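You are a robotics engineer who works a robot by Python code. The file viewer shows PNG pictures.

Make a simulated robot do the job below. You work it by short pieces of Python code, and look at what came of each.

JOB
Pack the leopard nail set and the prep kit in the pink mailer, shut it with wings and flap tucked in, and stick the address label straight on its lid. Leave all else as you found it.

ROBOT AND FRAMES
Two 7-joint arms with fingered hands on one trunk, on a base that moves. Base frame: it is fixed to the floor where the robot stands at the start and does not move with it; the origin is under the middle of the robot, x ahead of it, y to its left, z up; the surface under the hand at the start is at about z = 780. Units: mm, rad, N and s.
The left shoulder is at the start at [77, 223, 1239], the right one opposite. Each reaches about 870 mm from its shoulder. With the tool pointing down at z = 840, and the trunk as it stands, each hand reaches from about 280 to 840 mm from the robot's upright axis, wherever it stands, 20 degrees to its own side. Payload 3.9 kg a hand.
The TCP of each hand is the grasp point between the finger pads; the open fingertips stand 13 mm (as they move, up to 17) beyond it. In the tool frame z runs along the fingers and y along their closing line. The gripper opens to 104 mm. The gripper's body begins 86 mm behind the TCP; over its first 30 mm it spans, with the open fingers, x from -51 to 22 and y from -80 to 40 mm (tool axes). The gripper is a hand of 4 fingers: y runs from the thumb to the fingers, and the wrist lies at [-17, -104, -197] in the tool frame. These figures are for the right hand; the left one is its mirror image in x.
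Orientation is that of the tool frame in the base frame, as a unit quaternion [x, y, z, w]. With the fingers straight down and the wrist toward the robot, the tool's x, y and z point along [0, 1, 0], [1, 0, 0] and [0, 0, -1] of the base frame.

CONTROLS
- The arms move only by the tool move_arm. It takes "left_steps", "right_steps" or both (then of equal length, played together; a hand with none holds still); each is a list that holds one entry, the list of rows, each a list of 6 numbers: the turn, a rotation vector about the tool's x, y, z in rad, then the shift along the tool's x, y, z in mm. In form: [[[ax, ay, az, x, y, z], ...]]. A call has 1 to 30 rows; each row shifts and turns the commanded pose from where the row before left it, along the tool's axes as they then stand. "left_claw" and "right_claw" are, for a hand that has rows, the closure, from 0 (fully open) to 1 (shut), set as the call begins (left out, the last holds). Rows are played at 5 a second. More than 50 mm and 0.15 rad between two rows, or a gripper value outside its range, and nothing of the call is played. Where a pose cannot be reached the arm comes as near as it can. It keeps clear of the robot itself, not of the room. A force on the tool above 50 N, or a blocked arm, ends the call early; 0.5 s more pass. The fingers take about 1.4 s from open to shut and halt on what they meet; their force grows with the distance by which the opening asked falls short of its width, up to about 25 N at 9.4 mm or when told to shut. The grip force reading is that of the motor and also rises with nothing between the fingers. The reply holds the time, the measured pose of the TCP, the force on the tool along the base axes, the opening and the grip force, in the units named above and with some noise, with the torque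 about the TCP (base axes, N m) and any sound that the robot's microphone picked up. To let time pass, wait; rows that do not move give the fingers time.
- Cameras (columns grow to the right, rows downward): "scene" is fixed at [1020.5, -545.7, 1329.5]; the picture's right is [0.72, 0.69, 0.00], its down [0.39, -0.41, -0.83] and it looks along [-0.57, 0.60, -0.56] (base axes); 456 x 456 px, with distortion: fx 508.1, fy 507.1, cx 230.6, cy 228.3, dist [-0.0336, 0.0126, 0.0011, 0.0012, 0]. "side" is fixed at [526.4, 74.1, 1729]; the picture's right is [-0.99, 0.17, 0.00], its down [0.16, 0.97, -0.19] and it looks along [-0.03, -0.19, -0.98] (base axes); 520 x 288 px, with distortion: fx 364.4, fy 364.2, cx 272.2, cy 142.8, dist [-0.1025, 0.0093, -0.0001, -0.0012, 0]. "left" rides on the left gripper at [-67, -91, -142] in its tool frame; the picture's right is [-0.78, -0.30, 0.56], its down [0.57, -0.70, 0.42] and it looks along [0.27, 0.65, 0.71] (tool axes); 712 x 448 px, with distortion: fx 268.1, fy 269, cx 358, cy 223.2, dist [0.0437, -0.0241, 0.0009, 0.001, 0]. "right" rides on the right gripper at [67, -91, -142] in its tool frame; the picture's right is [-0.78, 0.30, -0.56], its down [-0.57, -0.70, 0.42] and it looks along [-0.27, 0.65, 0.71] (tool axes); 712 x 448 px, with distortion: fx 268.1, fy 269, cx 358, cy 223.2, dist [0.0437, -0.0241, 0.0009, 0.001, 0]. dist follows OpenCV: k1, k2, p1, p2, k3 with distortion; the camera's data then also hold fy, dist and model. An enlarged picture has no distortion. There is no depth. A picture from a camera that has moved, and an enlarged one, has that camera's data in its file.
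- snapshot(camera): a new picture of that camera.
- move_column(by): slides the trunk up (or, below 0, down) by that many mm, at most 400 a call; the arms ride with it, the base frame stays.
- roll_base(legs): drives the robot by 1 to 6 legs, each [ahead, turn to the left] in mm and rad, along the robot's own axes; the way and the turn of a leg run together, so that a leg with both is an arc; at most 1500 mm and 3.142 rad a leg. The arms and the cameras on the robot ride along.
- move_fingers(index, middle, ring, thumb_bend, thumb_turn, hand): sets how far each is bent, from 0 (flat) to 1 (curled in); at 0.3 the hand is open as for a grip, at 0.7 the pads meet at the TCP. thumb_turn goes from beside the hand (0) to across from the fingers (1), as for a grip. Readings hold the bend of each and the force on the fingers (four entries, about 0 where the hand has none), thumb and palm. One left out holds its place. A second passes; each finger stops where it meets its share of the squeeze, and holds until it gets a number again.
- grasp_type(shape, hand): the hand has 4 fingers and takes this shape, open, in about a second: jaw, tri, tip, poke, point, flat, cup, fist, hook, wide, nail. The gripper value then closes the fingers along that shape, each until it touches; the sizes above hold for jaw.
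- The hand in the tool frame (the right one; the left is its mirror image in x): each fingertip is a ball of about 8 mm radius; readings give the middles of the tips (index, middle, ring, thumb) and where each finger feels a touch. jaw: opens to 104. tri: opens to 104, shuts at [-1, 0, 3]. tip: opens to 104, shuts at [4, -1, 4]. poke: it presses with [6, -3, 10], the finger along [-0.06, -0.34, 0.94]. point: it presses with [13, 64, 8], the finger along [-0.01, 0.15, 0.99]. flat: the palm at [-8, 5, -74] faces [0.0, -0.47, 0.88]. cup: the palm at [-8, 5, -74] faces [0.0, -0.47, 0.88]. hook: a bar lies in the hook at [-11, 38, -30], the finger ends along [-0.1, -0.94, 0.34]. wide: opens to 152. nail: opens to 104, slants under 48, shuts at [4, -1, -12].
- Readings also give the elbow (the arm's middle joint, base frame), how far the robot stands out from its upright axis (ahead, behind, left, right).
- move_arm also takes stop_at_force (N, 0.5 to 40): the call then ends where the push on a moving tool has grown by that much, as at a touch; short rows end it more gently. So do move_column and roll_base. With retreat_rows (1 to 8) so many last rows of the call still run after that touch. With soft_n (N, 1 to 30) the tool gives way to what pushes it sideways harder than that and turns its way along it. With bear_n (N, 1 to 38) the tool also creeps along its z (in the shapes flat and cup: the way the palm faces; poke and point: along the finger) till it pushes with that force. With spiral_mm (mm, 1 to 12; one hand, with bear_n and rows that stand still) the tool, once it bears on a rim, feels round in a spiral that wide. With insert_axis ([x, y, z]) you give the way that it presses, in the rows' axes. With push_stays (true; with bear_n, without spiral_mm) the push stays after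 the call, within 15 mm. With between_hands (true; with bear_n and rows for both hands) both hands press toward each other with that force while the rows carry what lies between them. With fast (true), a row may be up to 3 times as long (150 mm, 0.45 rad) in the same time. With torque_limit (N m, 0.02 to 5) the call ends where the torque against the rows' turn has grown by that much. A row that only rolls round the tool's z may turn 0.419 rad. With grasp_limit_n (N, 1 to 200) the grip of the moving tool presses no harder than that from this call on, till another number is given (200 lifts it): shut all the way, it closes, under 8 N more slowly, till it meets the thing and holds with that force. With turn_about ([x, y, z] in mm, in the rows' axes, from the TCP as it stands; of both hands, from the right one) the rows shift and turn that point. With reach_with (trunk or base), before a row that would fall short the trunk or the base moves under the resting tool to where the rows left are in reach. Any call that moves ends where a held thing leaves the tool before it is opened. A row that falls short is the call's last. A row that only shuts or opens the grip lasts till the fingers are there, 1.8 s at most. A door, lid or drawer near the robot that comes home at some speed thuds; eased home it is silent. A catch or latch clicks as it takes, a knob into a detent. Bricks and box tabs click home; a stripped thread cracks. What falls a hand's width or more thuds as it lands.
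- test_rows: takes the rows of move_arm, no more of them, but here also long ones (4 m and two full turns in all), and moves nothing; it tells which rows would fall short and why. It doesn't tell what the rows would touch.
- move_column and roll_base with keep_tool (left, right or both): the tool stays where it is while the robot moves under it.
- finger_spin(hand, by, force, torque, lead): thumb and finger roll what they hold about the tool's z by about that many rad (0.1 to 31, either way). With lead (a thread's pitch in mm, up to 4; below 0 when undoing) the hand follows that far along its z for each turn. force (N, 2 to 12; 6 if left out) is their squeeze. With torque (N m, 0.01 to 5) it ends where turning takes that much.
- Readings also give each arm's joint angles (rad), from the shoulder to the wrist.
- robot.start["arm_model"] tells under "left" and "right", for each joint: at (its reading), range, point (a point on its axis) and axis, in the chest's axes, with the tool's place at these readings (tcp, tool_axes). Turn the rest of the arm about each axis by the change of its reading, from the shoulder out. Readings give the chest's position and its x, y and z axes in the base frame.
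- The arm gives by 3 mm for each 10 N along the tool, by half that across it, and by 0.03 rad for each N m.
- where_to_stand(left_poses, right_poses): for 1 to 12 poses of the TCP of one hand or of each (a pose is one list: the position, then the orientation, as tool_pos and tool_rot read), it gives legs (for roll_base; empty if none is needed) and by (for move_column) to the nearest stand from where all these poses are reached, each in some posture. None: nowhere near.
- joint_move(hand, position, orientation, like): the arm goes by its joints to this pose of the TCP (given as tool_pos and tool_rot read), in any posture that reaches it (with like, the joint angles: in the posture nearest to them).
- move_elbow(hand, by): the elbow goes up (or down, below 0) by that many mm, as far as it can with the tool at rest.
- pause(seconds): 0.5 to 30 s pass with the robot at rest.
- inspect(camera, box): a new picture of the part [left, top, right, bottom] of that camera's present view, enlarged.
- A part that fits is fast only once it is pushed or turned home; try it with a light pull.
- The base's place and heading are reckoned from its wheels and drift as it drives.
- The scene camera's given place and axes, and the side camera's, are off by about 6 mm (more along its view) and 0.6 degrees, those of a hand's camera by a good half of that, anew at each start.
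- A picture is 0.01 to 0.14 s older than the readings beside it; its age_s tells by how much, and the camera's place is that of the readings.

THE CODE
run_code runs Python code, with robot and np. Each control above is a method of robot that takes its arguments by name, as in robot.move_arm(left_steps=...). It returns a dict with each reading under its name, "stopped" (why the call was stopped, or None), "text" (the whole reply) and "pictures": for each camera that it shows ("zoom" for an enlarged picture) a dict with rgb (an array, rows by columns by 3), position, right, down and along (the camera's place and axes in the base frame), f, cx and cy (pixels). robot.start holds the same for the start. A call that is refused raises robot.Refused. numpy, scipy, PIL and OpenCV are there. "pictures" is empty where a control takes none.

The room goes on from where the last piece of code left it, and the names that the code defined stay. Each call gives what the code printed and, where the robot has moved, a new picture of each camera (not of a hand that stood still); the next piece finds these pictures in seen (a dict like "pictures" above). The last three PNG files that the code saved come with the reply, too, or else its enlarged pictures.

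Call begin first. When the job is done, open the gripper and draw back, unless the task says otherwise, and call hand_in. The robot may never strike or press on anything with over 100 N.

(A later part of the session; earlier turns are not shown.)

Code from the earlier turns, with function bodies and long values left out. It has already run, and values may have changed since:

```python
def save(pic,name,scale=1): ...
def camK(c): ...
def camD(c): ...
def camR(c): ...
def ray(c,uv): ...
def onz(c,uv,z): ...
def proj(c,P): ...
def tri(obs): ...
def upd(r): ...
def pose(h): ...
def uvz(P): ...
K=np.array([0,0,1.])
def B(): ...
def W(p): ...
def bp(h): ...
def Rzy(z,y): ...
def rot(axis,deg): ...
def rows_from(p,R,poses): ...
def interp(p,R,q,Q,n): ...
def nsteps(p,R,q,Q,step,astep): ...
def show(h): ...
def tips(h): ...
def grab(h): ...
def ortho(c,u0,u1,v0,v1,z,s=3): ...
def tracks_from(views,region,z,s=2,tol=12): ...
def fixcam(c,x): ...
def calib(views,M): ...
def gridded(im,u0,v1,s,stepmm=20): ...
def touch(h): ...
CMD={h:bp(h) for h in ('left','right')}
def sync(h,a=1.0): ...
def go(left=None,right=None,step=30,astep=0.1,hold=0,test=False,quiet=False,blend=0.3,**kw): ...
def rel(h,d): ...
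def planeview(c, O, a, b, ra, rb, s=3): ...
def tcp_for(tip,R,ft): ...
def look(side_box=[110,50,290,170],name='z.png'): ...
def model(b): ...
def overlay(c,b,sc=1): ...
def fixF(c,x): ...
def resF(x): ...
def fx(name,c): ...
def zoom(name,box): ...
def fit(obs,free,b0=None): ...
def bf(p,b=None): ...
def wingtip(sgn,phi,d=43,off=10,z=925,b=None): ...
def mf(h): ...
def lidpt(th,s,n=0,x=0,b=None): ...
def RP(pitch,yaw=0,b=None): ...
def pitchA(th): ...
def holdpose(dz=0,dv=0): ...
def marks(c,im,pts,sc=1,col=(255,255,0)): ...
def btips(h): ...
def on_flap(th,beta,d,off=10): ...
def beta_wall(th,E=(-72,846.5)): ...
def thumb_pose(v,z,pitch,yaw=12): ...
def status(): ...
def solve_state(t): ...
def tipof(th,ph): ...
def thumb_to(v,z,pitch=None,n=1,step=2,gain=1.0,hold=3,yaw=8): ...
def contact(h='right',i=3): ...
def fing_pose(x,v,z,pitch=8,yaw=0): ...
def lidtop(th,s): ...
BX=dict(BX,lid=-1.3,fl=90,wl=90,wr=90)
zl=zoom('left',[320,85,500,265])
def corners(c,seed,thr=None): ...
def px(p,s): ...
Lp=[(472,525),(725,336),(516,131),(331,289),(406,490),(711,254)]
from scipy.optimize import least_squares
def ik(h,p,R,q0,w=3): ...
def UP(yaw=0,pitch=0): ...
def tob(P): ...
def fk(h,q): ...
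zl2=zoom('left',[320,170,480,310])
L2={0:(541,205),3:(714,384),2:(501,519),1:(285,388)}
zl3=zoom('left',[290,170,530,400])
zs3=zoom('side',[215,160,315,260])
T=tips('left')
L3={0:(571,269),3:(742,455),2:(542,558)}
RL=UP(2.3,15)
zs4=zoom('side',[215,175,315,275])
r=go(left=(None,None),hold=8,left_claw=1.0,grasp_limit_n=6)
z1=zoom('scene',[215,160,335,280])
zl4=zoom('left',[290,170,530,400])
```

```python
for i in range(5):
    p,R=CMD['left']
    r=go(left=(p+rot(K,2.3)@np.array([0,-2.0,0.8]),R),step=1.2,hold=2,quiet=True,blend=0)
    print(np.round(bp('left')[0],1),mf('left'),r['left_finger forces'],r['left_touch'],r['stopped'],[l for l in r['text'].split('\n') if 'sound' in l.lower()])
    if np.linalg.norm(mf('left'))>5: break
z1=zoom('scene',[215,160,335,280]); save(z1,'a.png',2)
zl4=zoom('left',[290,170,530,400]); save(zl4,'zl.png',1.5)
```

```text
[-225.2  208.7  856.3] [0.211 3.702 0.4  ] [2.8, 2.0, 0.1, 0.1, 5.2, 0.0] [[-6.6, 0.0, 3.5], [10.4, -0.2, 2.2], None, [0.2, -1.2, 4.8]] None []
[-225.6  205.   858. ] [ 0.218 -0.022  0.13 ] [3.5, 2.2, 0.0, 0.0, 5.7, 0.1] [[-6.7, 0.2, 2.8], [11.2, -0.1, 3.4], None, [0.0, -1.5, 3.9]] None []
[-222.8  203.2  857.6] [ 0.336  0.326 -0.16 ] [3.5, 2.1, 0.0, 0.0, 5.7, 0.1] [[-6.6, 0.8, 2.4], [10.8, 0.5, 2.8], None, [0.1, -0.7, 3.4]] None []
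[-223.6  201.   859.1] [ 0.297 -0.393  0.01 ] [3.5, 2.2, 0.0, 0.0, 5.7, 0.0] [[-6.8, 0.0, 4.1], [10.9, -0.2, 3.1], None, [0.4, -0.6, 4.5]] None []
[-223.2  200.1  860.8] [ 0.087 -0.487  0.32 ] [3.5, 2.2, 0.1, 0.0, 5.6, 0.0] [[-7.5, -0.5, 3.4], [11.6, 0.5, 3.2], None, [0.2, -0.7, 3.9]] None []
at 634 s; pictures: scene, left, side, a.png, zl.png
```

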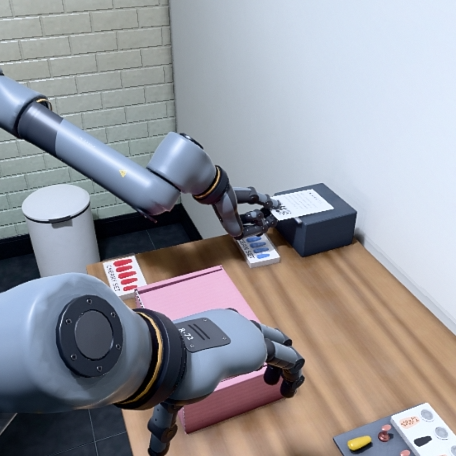

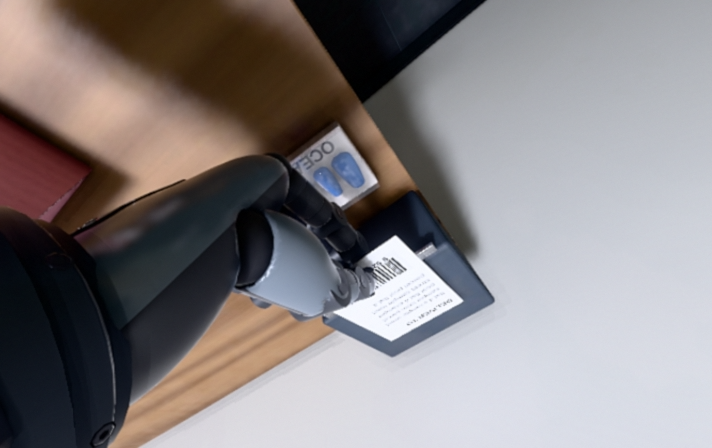

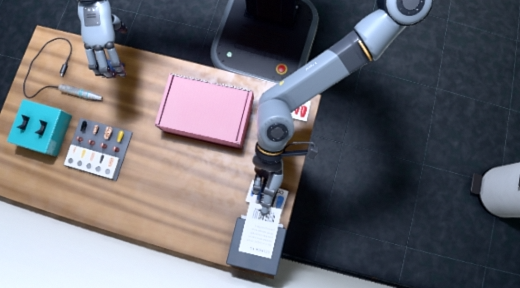

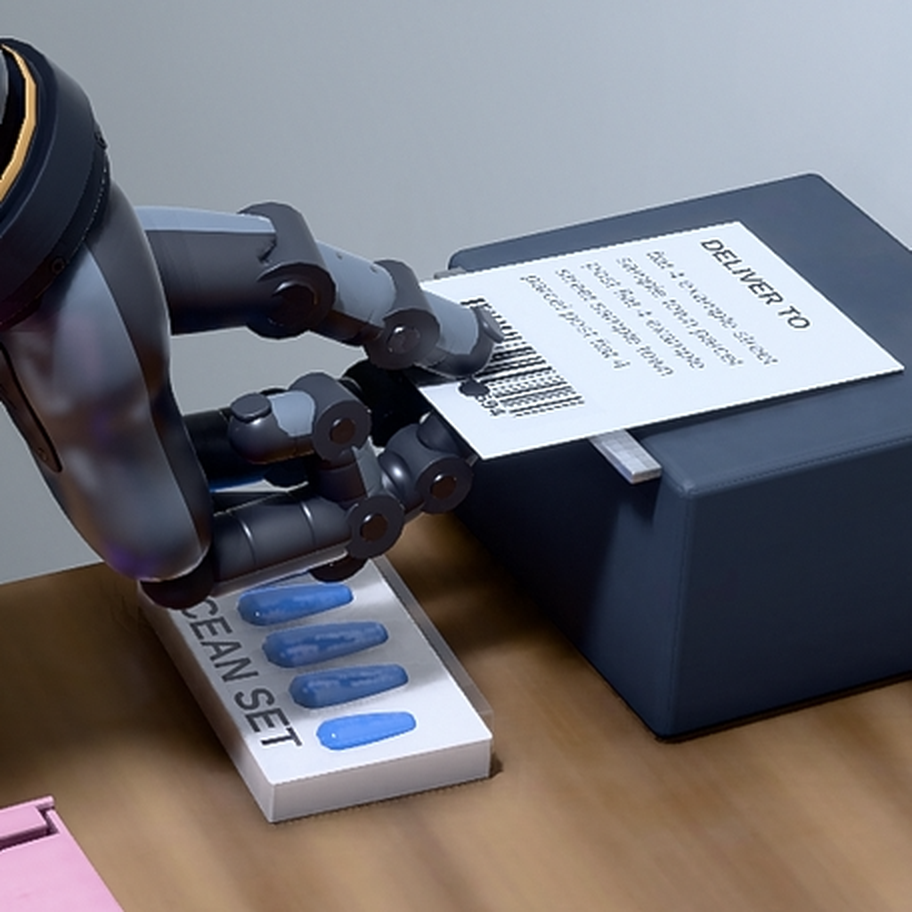

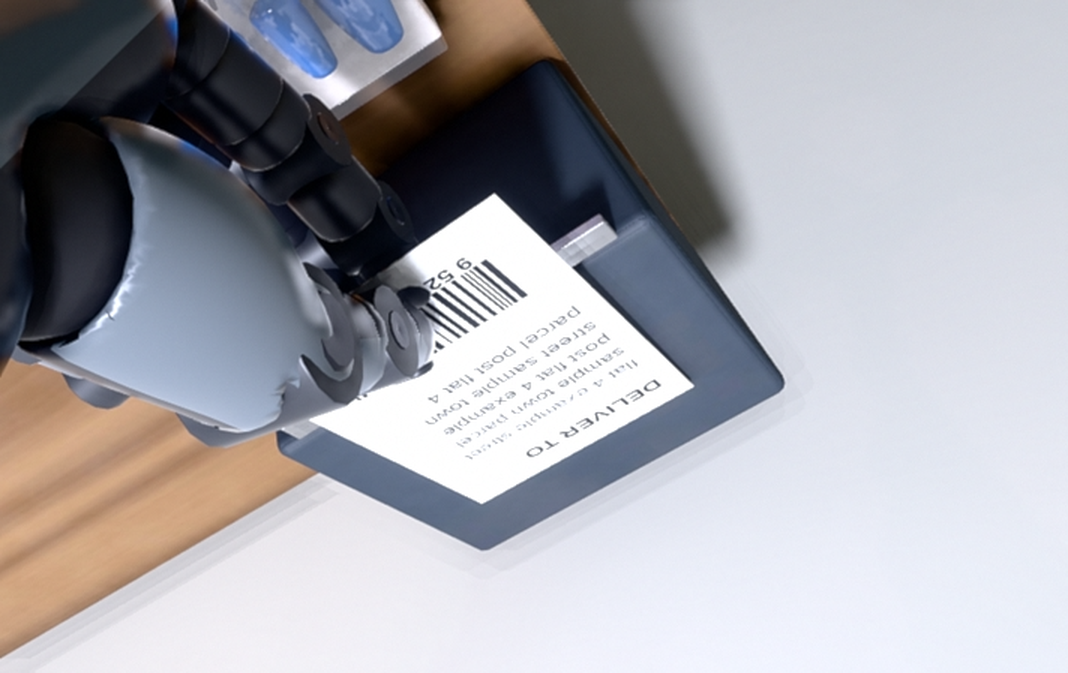

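```python
sync('left')
r=go(left=[([-224,190,880],UP(2.3,10)),([-222,160,920],UP(2.3,10))],step=4,hold=3)
print(r['left_finger forces'],r['left_touch'],r['left_fingertips'])
z1=zoom('scene',[200,130,340,270]); save(z1,'a.png',2)
zl5=zoom('left',[290,170,530,400]); save(zl5,'zl.png',1.5)
zs5=zoom('side',[215,165,315,265]); save(zs5,'zs.png',2)
```

```text
left pos [-222.4  157.8  917.7] z [-0.04  0.98 -0.17] y [ 0.   -0.17 -0.98] F [ 0.6 -0.6  0.9] w 0.1 g 6.2 ff [3.2, 2.4, 0.0, 0.0, 5.5, 0.0] q [ 0.71  0.95 -1.13  1.72  0.33 -0.96 -1.83]
[3.2, 2.4, 0.0, 0.0, 5.5, 0.0] [[-7.0, -1.1, 3.2], [11.1, 0.2, 2.9], None, [0.5, -0.6, 3.5]] [[-7.0, 4.8, 4.2], [10.6, 5.9, 3.1], [29.7, -3.5, -65.2], [0.5, -8.2, 2.4]]
at 639 s; pictures: scene, left, side, a.png, zl.png, zs.png
```

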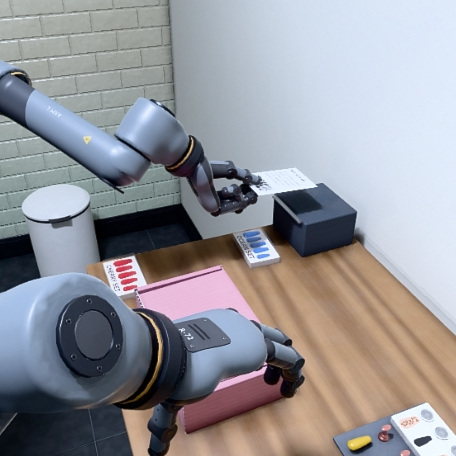

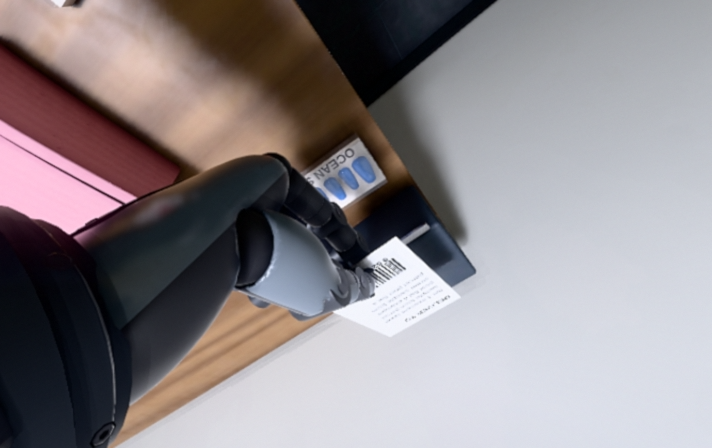

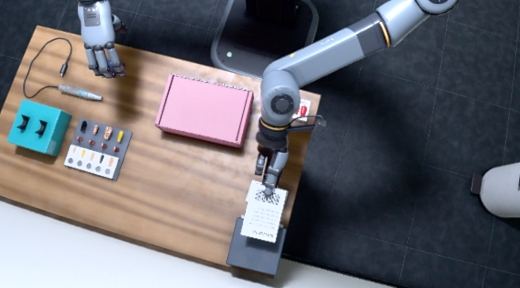

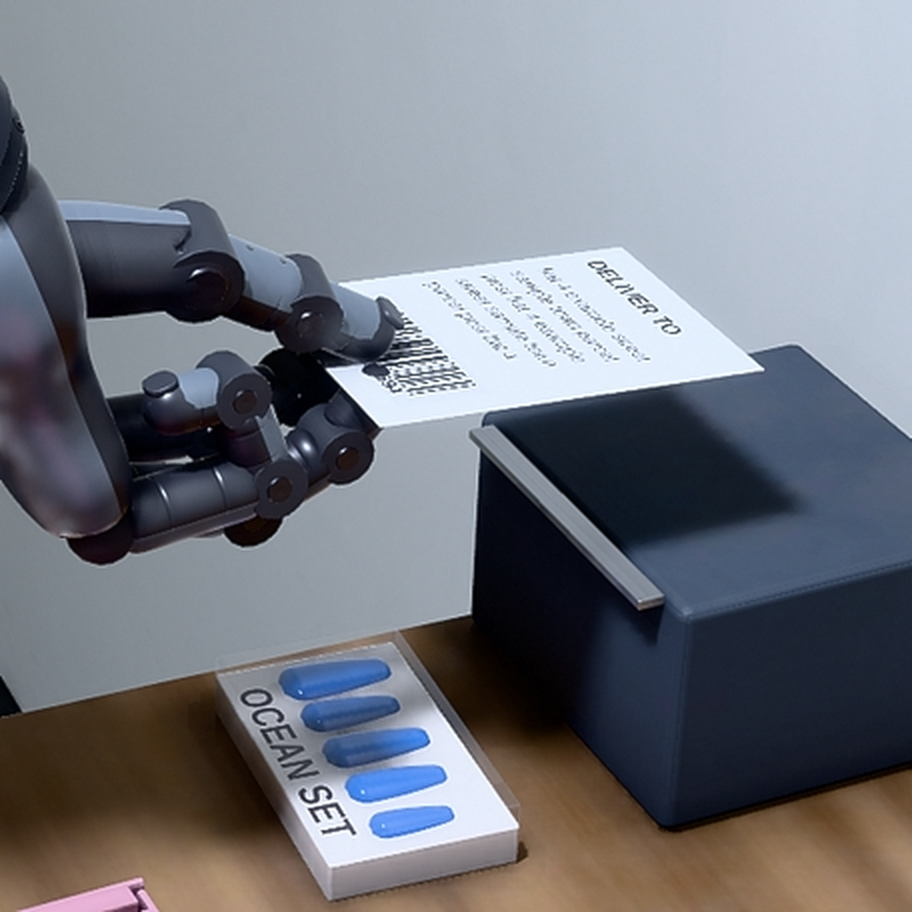

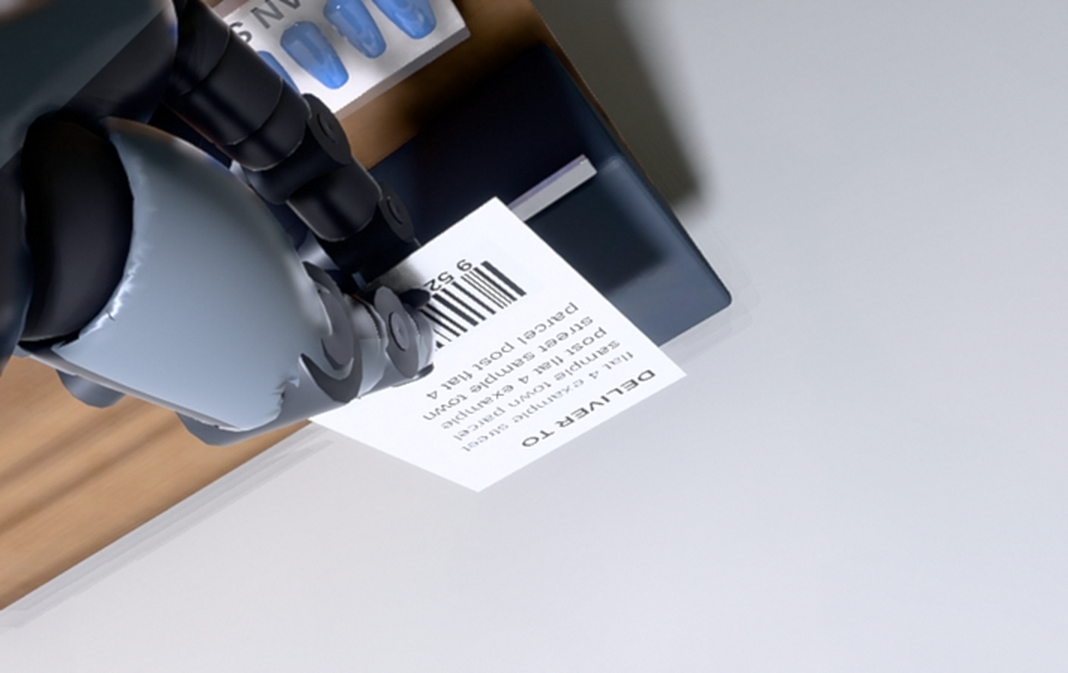

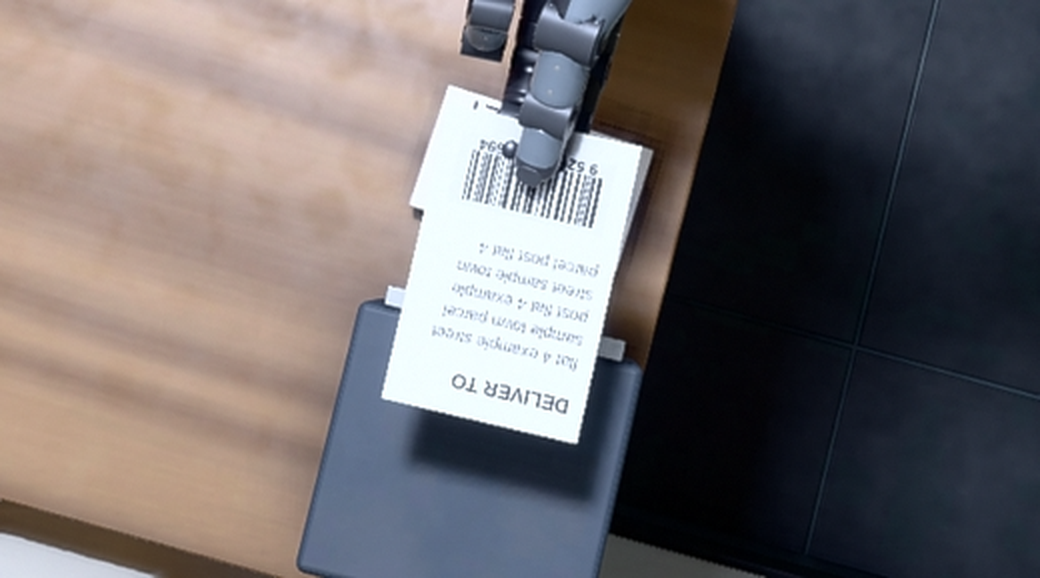

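```python
sync('left'); sync('right')
print(BX, bp('right')[0])
pl=bf([0,-39,0]); pl[2]=915
pathL=[([-200,60,940],UP(2.3,12)),([-80,-30,945],UP(2,22)),(pl,UP(1.9,26))]
go(left=pathL,step=12,astep=0.05,test=True)
RR=RP(25,70)
tipP=np.array([13,64,8.])
for tip in ([90,60,930],[-12,52,900],[-12,52,848]):
    print(np.round(tcp_for(tip,RR,tipP)))
go(right=[(tcp_for([110,60,940],RR,tipP),RR),(tcp_for([-12,52,900],RR,tipP),RR),(tcp_for([-12,52,848],RR,tipP),RR)],test=True)
```

```text
{'u': np.float64(-10.583899156634832), 'v': np.float64(-1.0437492194696985), 'yaw': np.float64(1.9274006890389237), 'lid': -1.3, 'wl': 90, 'wr': 90, 'fl': 90} [190.896 -47.225 949.6  ]
every row is in reach
left fingertips at the last pose, as now bent (base frame): [[614.0, -223.0, 910.0], [631.0, -231.0, 910.0], [626.0, -290.0, 949.0], [623.0, -221.0, 922.0]]
[152.  53. 910.]
[ 50.  45. 880.]
[ 50.  45. 828.]
every row is in reach
right fingertips at the last pose, as now bent (base frame): [[669.0, -155.0, 844.0], [683.0, -138.0, 844.0], [700.0, -122.0, 848.0], [757.0, -222.0, 802.0]]
at 639 s; pictures: scene, side
```

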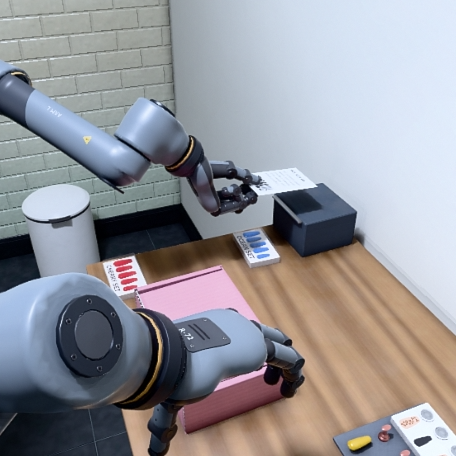

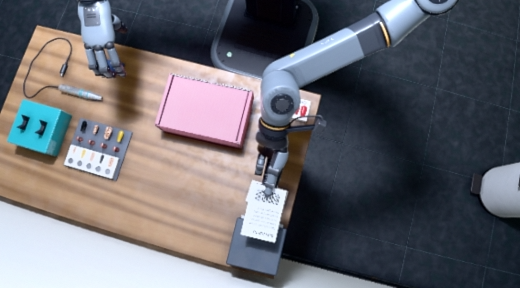

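```python
r=go(left=pathL,step=12,astep=0.05,hold=2)
print(r['left_finger forces'],r['left_touch'])
r=upd(robot.grasp_type(shape='point',hand='right')); print(r['right_fingertips'],r['right_bend'])
RR=RP(15,70)
r=go(right=([170,50,930],RR),hold=1)
print(np.round(tips('right')))
```

```text
left pos [ -9.6 -37.9 915.2] z [-0.03  0.9  -0.44] y [ 0.02 -0.43 -0.9 ] F [-0.4 -0.4  1. ] w 0.1 g 5.6 ff [3.3, 2.0, 0.0, 0.0, 5.2, 0.0] q [ 0.76  0.57 -1.28  2.07  0.39 -1.63 -1.56]
[3.3, 2.0, 0.0, 0.0, 5.2, 0.0] [[-7.0, -0.9, 2.9], [11.2, 0.7, 3.2], None, [-0.6, -1.3, 3.0]]
[[12.8, 65.8, -2.8], [-11.5, -7.3, -54.4], [-29.1, -10.3, -55.9], [21.9, 32.9, -26.7]] [0.27, 0.98, 0.96, 0.93, 0.82]
right pos [169.7  48.  929.2] z [-0.24  0.08 -0.97] y [-0.92  0.3   0.25] F [ 0.6 -0.8  0. ] w 0.3 g 0.1 ff [0.0, 0.0, 0.0, 0.0, 0.1, 0.0] q [ 0.63  1.   -0.65  1.66  1.81 -0.96 -0.9 ]
[[109.  55. 945.]
 [193.  52. 982.]
 [202.  68. 986.]
 [142.  38. 962.]]
at 650 s; pictures: scene, right, left, side
```

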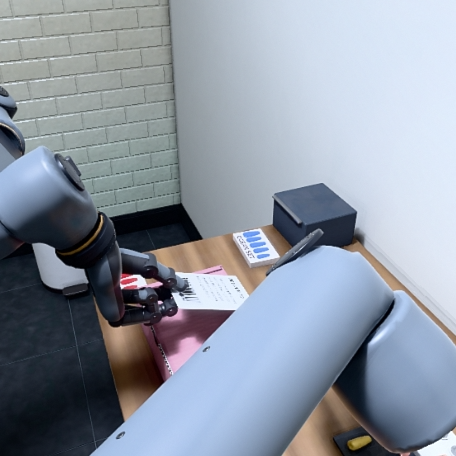

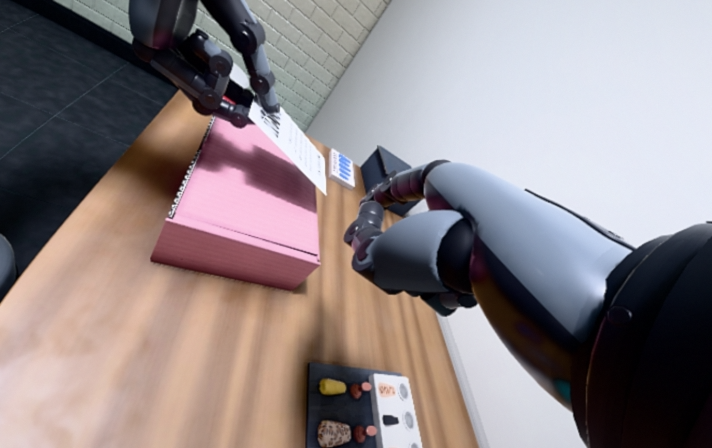

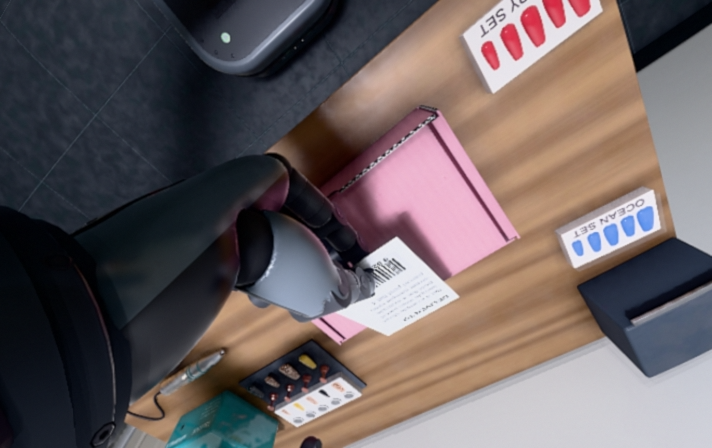

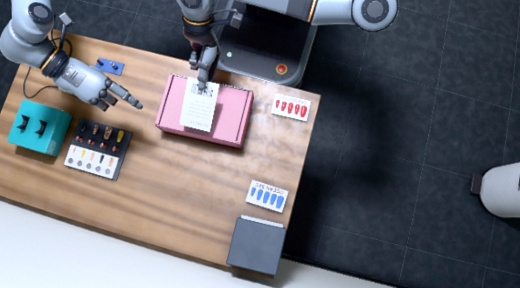

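```python
zs=zoom('side',[150,60,260,155]); save(zs,'zs.png',2)
zl=zoom('left',[280,90,540,360]); save(zl,'zl.png',1.5)
zr=zoom('right',[140,70,350,300]); save(zr,'zr.png',1.5)
```

```text
at 650 s; pictures: zs.png, zl.png, zr.png
```

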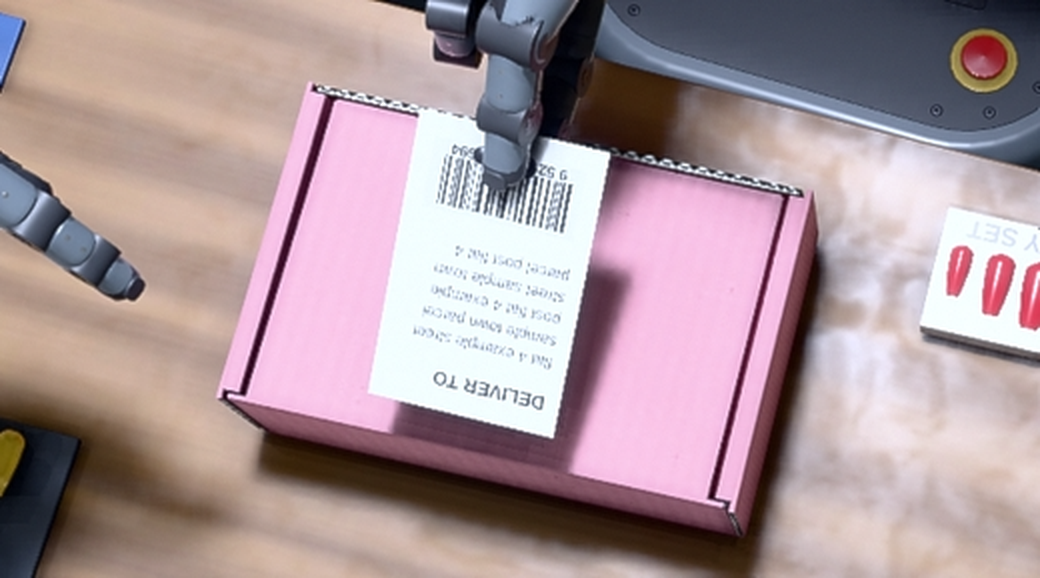

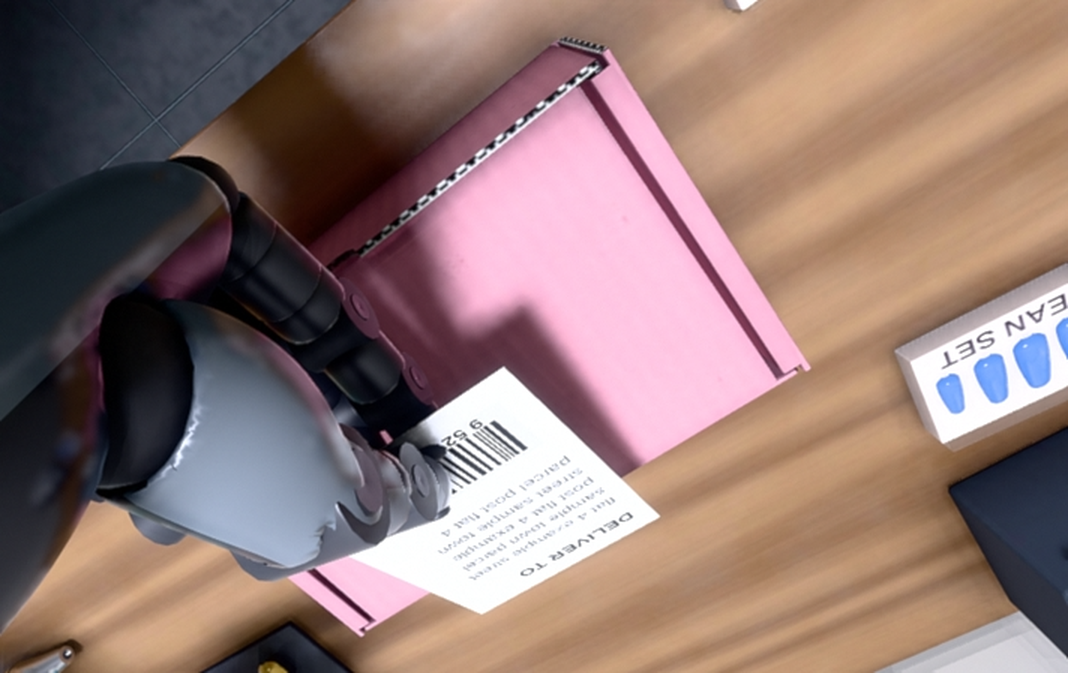

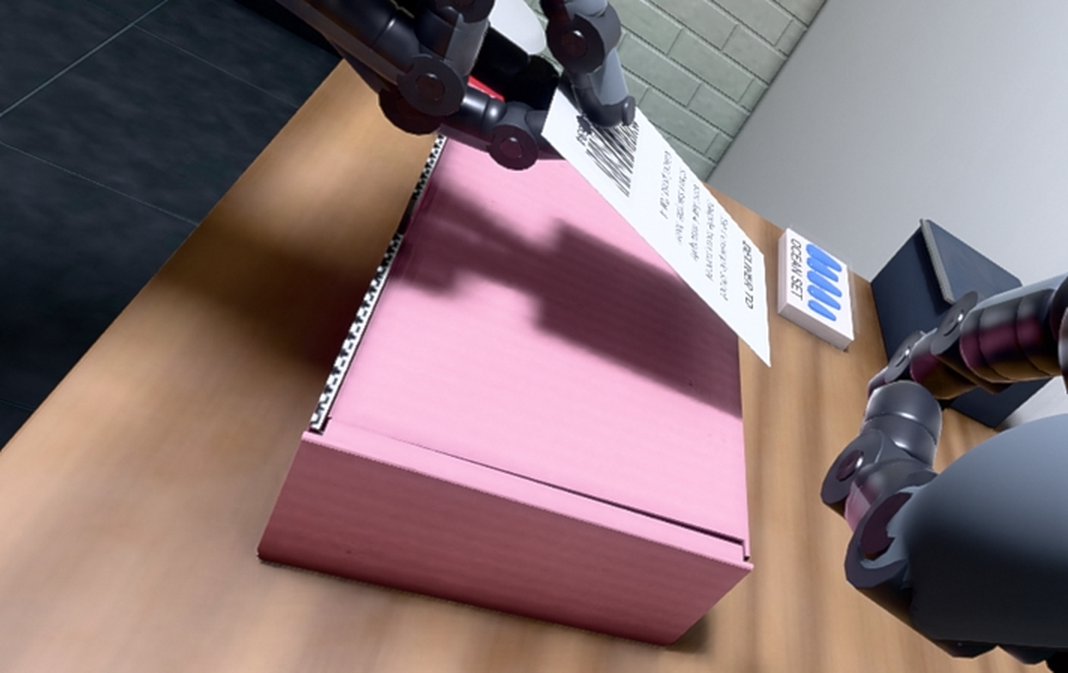

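```python
def loc(P): 
    q=tob(P); return rot(K,-BX['yaw'])@(q-np.array([BX['u'],BX['v'],0]))
def T3(s=None,l=None,r_=None):
    ob=[(c,px(p,k)) for c,p,k in ((zs,s,2),(zl,l,1.5),(zr,r_,1.5)) if p is not None]
    P,e=tri(ob); return loc(P),e
for n,a in dict(FR=((420,108),None,(542,132)),FL=((611,153),(503,366),None),BL=((554,438),(660,517),(764,255)),BR=((368,393),(482,614),(770,367)),
   tFR=((312,82),None,(304,435)),tFL=((812,193),(609,49),None),tBL=((738,511),(809,368),None),tBR=((218,397),(361,636),(753,568))).items():
    P,e=T3(*a); print(n,np.round(P,1),e)
```

```text
FR [ 37.5 -45.6 921.2] [0.8, 0.8]
FL [-39.5 -44.1 920.3] [0.2, 0.2]
BL [-38.5  62.8 879.4] [0.8, 0.2, 0.7]
BR [ 38.3  62.1 879.3] [0.9, 0.3, 0.8]
tFR [110.  -70.1 845.2] [0.3, 0.3]
tFL [-109.7  -70.8  843.6] [0.1, 0.1]
tBL [-111.5   70.1  843.6] [1.1, 1.1]
tBR [109.3  72.2 845.7] [0.3, 0.2, 0.4]
at 650 s; pictures: none, as the robot has not moved
```

```python
p0,R0=bp('left')
# label corners in the left tool frame
LBL=np.array([bf(x) for x in ([-39.5,-44.1,920.3],[37.5,-45.6,921.2],[38.3,62.1,879.3],[-38.5,62.8,879.4])])
LT=(LBL-p0)@R0; print(np.round(LT,1))
far=(LT[2]+LT[3])/2
R1=rot(K,1.0)@R0
def left_for(zfar,y=61,x=-0.3): return bf([x,y,zfar])-R1@far
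sync('left')
RR=RP(10,70); tipP=np.array([12.8,65.8,-2.8])
r=go(left=(left_for(856),R1),step=4,hold=2,stop_at_force=3)
r=go(right=[(tcp_for(bf([50,58,910]),RR,tipP),RR),(tcp_for(bf([0,57,885]),RR,tipP),RR)],step=15,hold=1)
print(np.round(btips('right'),1))
zs=zoom('side',[150,60,260,155]); save(zs,'zs.png',2)
zl=zoom('left',[250,90,560,400]); save(zl,'zl.png',1.5)
zr=zoom('right',[120,40,420,320]); save(zr,'zr.png',1.5)
```

```text
[[-39.1  -1.7  -8.4]
 [ 37.9  -1.4 -10. ]
 [ 38.6 -10.2 105.2]
 [-38.2 -11.1 105.7]]
left pos [ -8.3 -39.8 893.2] z [-0.04  0.9  -0.44] y [ 0.02 -0.44 -0.9 ] F [-0.2  0.5  0.1] w 0.1 g 5.8 ff [3.3, 1.9, 0.0, 0.1, 5.1, 0.0] q [ 0.74  0.55 -1.32  2.02  0.35 -1.59 -1.53]
right pos [ 52.8  46.8 871.2] z [-0.17  0.05 -0.98] y [-0.94  0.31  0.17] F [ 0.3 -0.3  0.4] w 0.3 g 0.1 ff [0.0, 0.0, 0.0, 0.0, 0.0, 0.0] q [ 0.73  0.75 -0.89  1.61  1.48 -0.82 -0.63]
[[  3.5  54.9 882.6]
 [ 84.6  50.5 925. ]
 [ 93.7  66.4 929.2]
 [ 35.1  37.1 902.6]]
at 654 s; pictures: scene, right, left, side, zs.png, zl.png, zr.png
```

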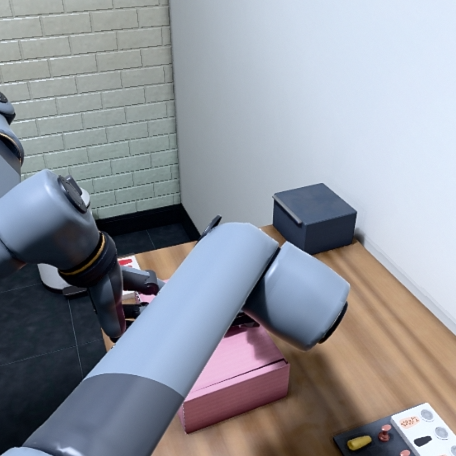

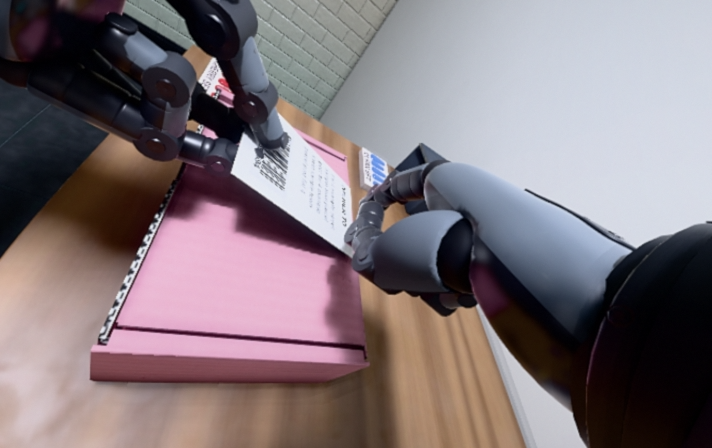

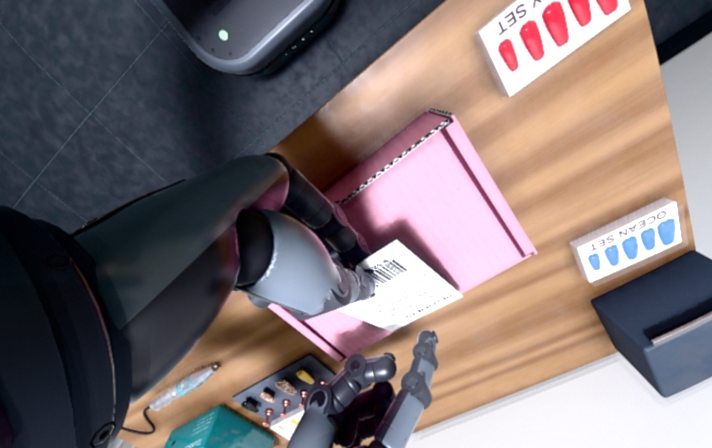

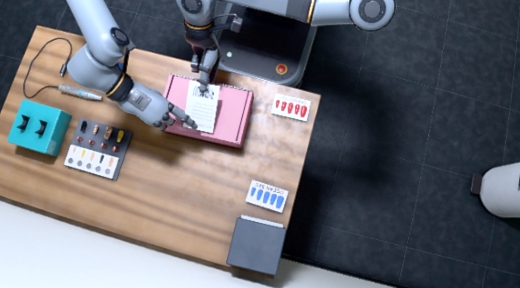

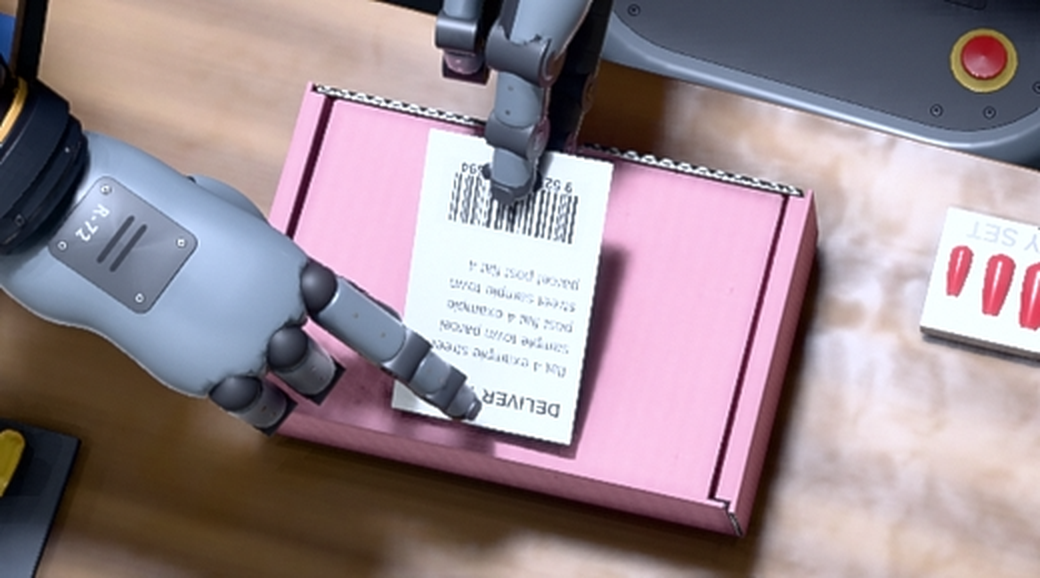

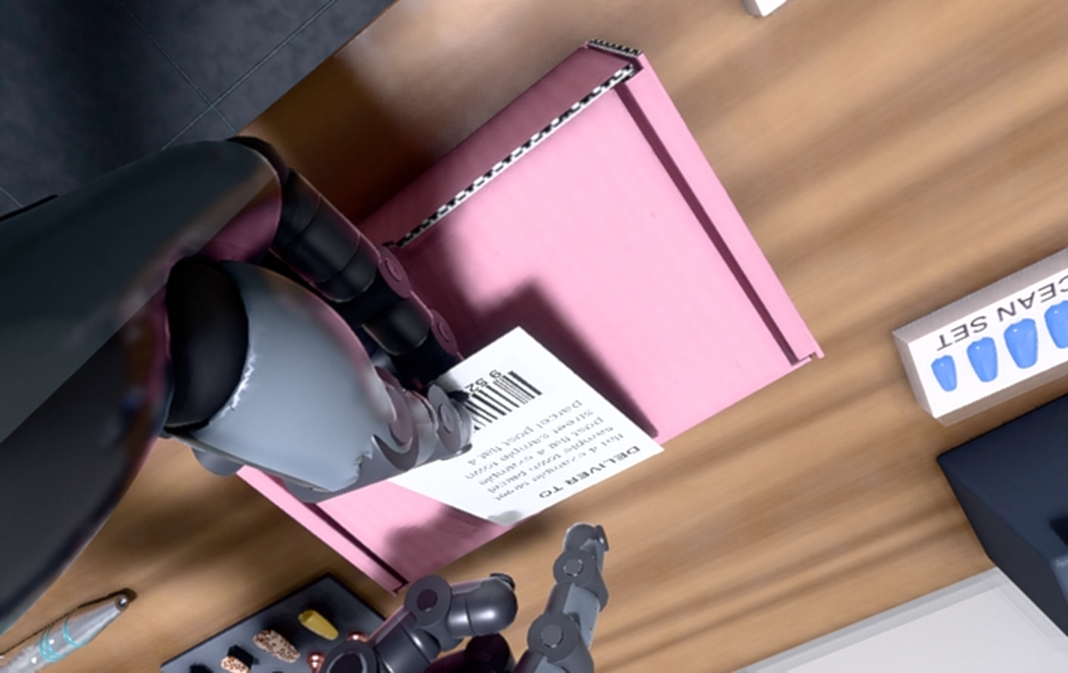

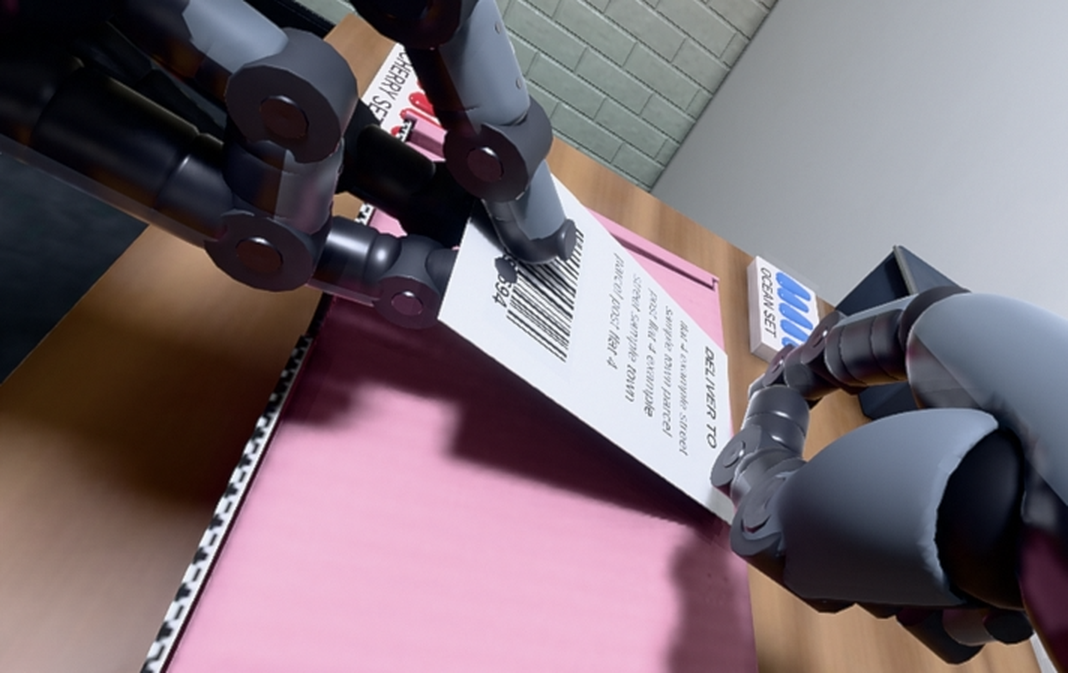

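```python
for n,a in dict(FR=((429,128),None,(439,318)),FL=((613,161),(519,326),None),BL=((571,446),(663,450),(724,352)),BR=((391,408),(508,526),None),
   tFL=((812,193),(643,51),None),tBL=((738,511),(824,355),None)).items():
    P,e=T3(*a); print(n,np.round(P,1),e)
p0,R0=bp('left'); print(np.round([rot(K,-BX['yaw'])@(p0+R0@x-np.array([BX['u'],BX['v'],0])) for x in LT],1))
r=upd(robot.pause(seconds=0.5)); print(r['left_touch'],r['left_fingertips'],r['left_finger forces'])
```

```text
FR [ 40.5 -46.8 893.7] [0.7, 0.7]
FL [-37.7 -47.3 900.7] [1.0, 1.0]
BL [-41.6  59.8 856.4] [1.5, 0.5, 1.9]
BR [ 35.4  61.9 851.1] [1.1, 1.1]
tFL [-110.4  -71.3  843.5] [0.7, 0.7]
tBL [-112.3   69.9  843.8] [0.3, 0.3]
[[-38.2 -46.1 898.3]
 [ 38.8 -46.9 899.1]
 [ 38.6  60.6 856.7]
 [-38.2  60.7 856.9]]
[[-6.9, -1.6, 2.9], [11.6, -0.2, 2.6], None, [-0.4, -1.2, 4.2]] [[-7.0, 4.8, 4.2], [10.7, 6.9, 3.7], [29.7, -3.5, -65.2], [0.5, -8.2, 2.4]] [3.8, 2.0, 0.0, 0.1, 5.7, 0.1]
at 654 s; pictures: scene, side
```

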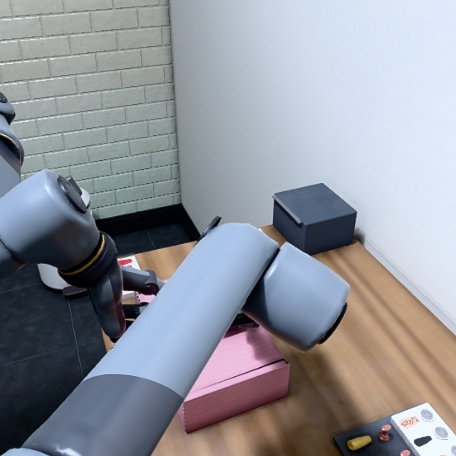

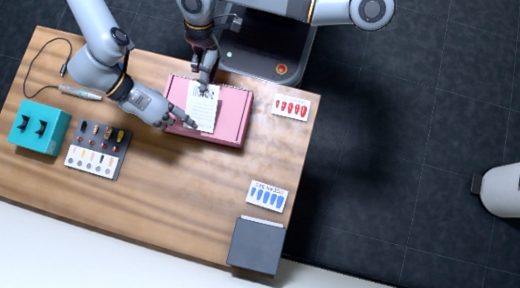

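```python
LW,LL=77.2,116.4
LC=dict(FL=[-LW/2,-LL,0],FR=[LW/2,-LL,0],BR=[LW/2,0,0],BL=[-LW/2,0,0])  # origin: middle of far edge
def labR(yaw,tilt,roll): return rot(K,BX['yaw']+yaw)@rot([1,0,0],-tilt)@rot([0,1,0],roll)
def labfit(obs,x0=(0,61,850,0,21,0),fixed={}):
    def full(x):
        x=np.array(x,float)
        for k,v in fixed.items(): x[k]=v
        return x
    def res(x):
        y=full(x); o=bf(y[:3]);R=labR(*y[3:]);out=[]
        for c,sc,ob in obs:
            for n,uv in ob.items():
                P=W(o+R@np.array(LC[n],float)); o_,d=ray(c,px(uv,sc)); e=(P-o_); out+=list(e-d*(e@d)/(d@d))
        return np.r_[out,1e-3*(x-y)]
    s=least_squares(res,np.array(x0,float)); y=full(s.x)
    print('label far-edge mid',np.round(y[:3],1),'yaw,tilt,roll',np.round(y[3:],2),'max res',np.abs(s.fun).max().round(2)); return y
x=labfit([(zs,2,dict(FR=(429,128),FL=(613,161),BL=(571,446),BR=(391,408))),(zl,1.5,dict(FL=(519,326),BL=(663,450),BR=(508,526))),(zr,1.5,dict(FR=(439,318)))])
def hand_for(x,xd):
    p,R=bp('left'); o=bf(x[:3]);Rl=labR(*x[3:]); D=labR(*xd[3:])@Rl.T
    return bf(xd[:3])+D@(p-o),D@R
pt,Rt=hand_for(x,[-0.3,61,848.5,0.45,22,0]); print(np.round(pt,1),np.round(bp('left')[0],1))
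sync('left')
r=go(left=(pt,Rt),step=2,astep=0.02,hold=3,stop_at_force=3)
print(r['left_touch'],r['left_fingertips'],r['left_finger forces'],mf('left'))
def views():
    global zs,zl,zr
    zs=zoom('side',[150,60,260,155]); save(zs,'zs.png',2)
    zl=zoom('left',[250,90,560,400]); save(zl,'zl.png',1.5)
    zr=zoom('right',[120,40,420,320]); save(zr,'zr.png',1.5)
views()
```

```text
label far-edge mid [ -2.8  61.3 853.7] yaw,tilt,roll [ 2.25 21.64  4.59] max res 1.05
[ -9.  -40.  888.7] [ -8.4 -39.9 893.3]
left pos [ -7.9 -39.8 888.3] z [-0.01  0.9  -0.44] y [ 0.09 -0.44 -0.89] F [ 0.2 -0.2  0.1] w 0.1 g 6.0 ff [3.3, 2.1, 0.0, 0.1, 5.4, 0.0] q [ 0.7   0.58 -1.3   2.04  0.34 -1.51 -1.52]
[[-7.8, -1.6, 4.5], [11.1, 0.1, 2.4], None, [0.7, -0.2, 4.6]] [[-7.0, 4.8, 4.2], [10.7, 5.4, 3.8], [29.7, -3.5, -65.2], [0.9, -6.5, 3.1]] [3.3, 2.1, 0.0, 0.1, 5.4, 0.0] [-0.028  0.185 -0.03 ]
at 656 s; pictures: scene, left, side, zs.png, zl.png, zr.png
```

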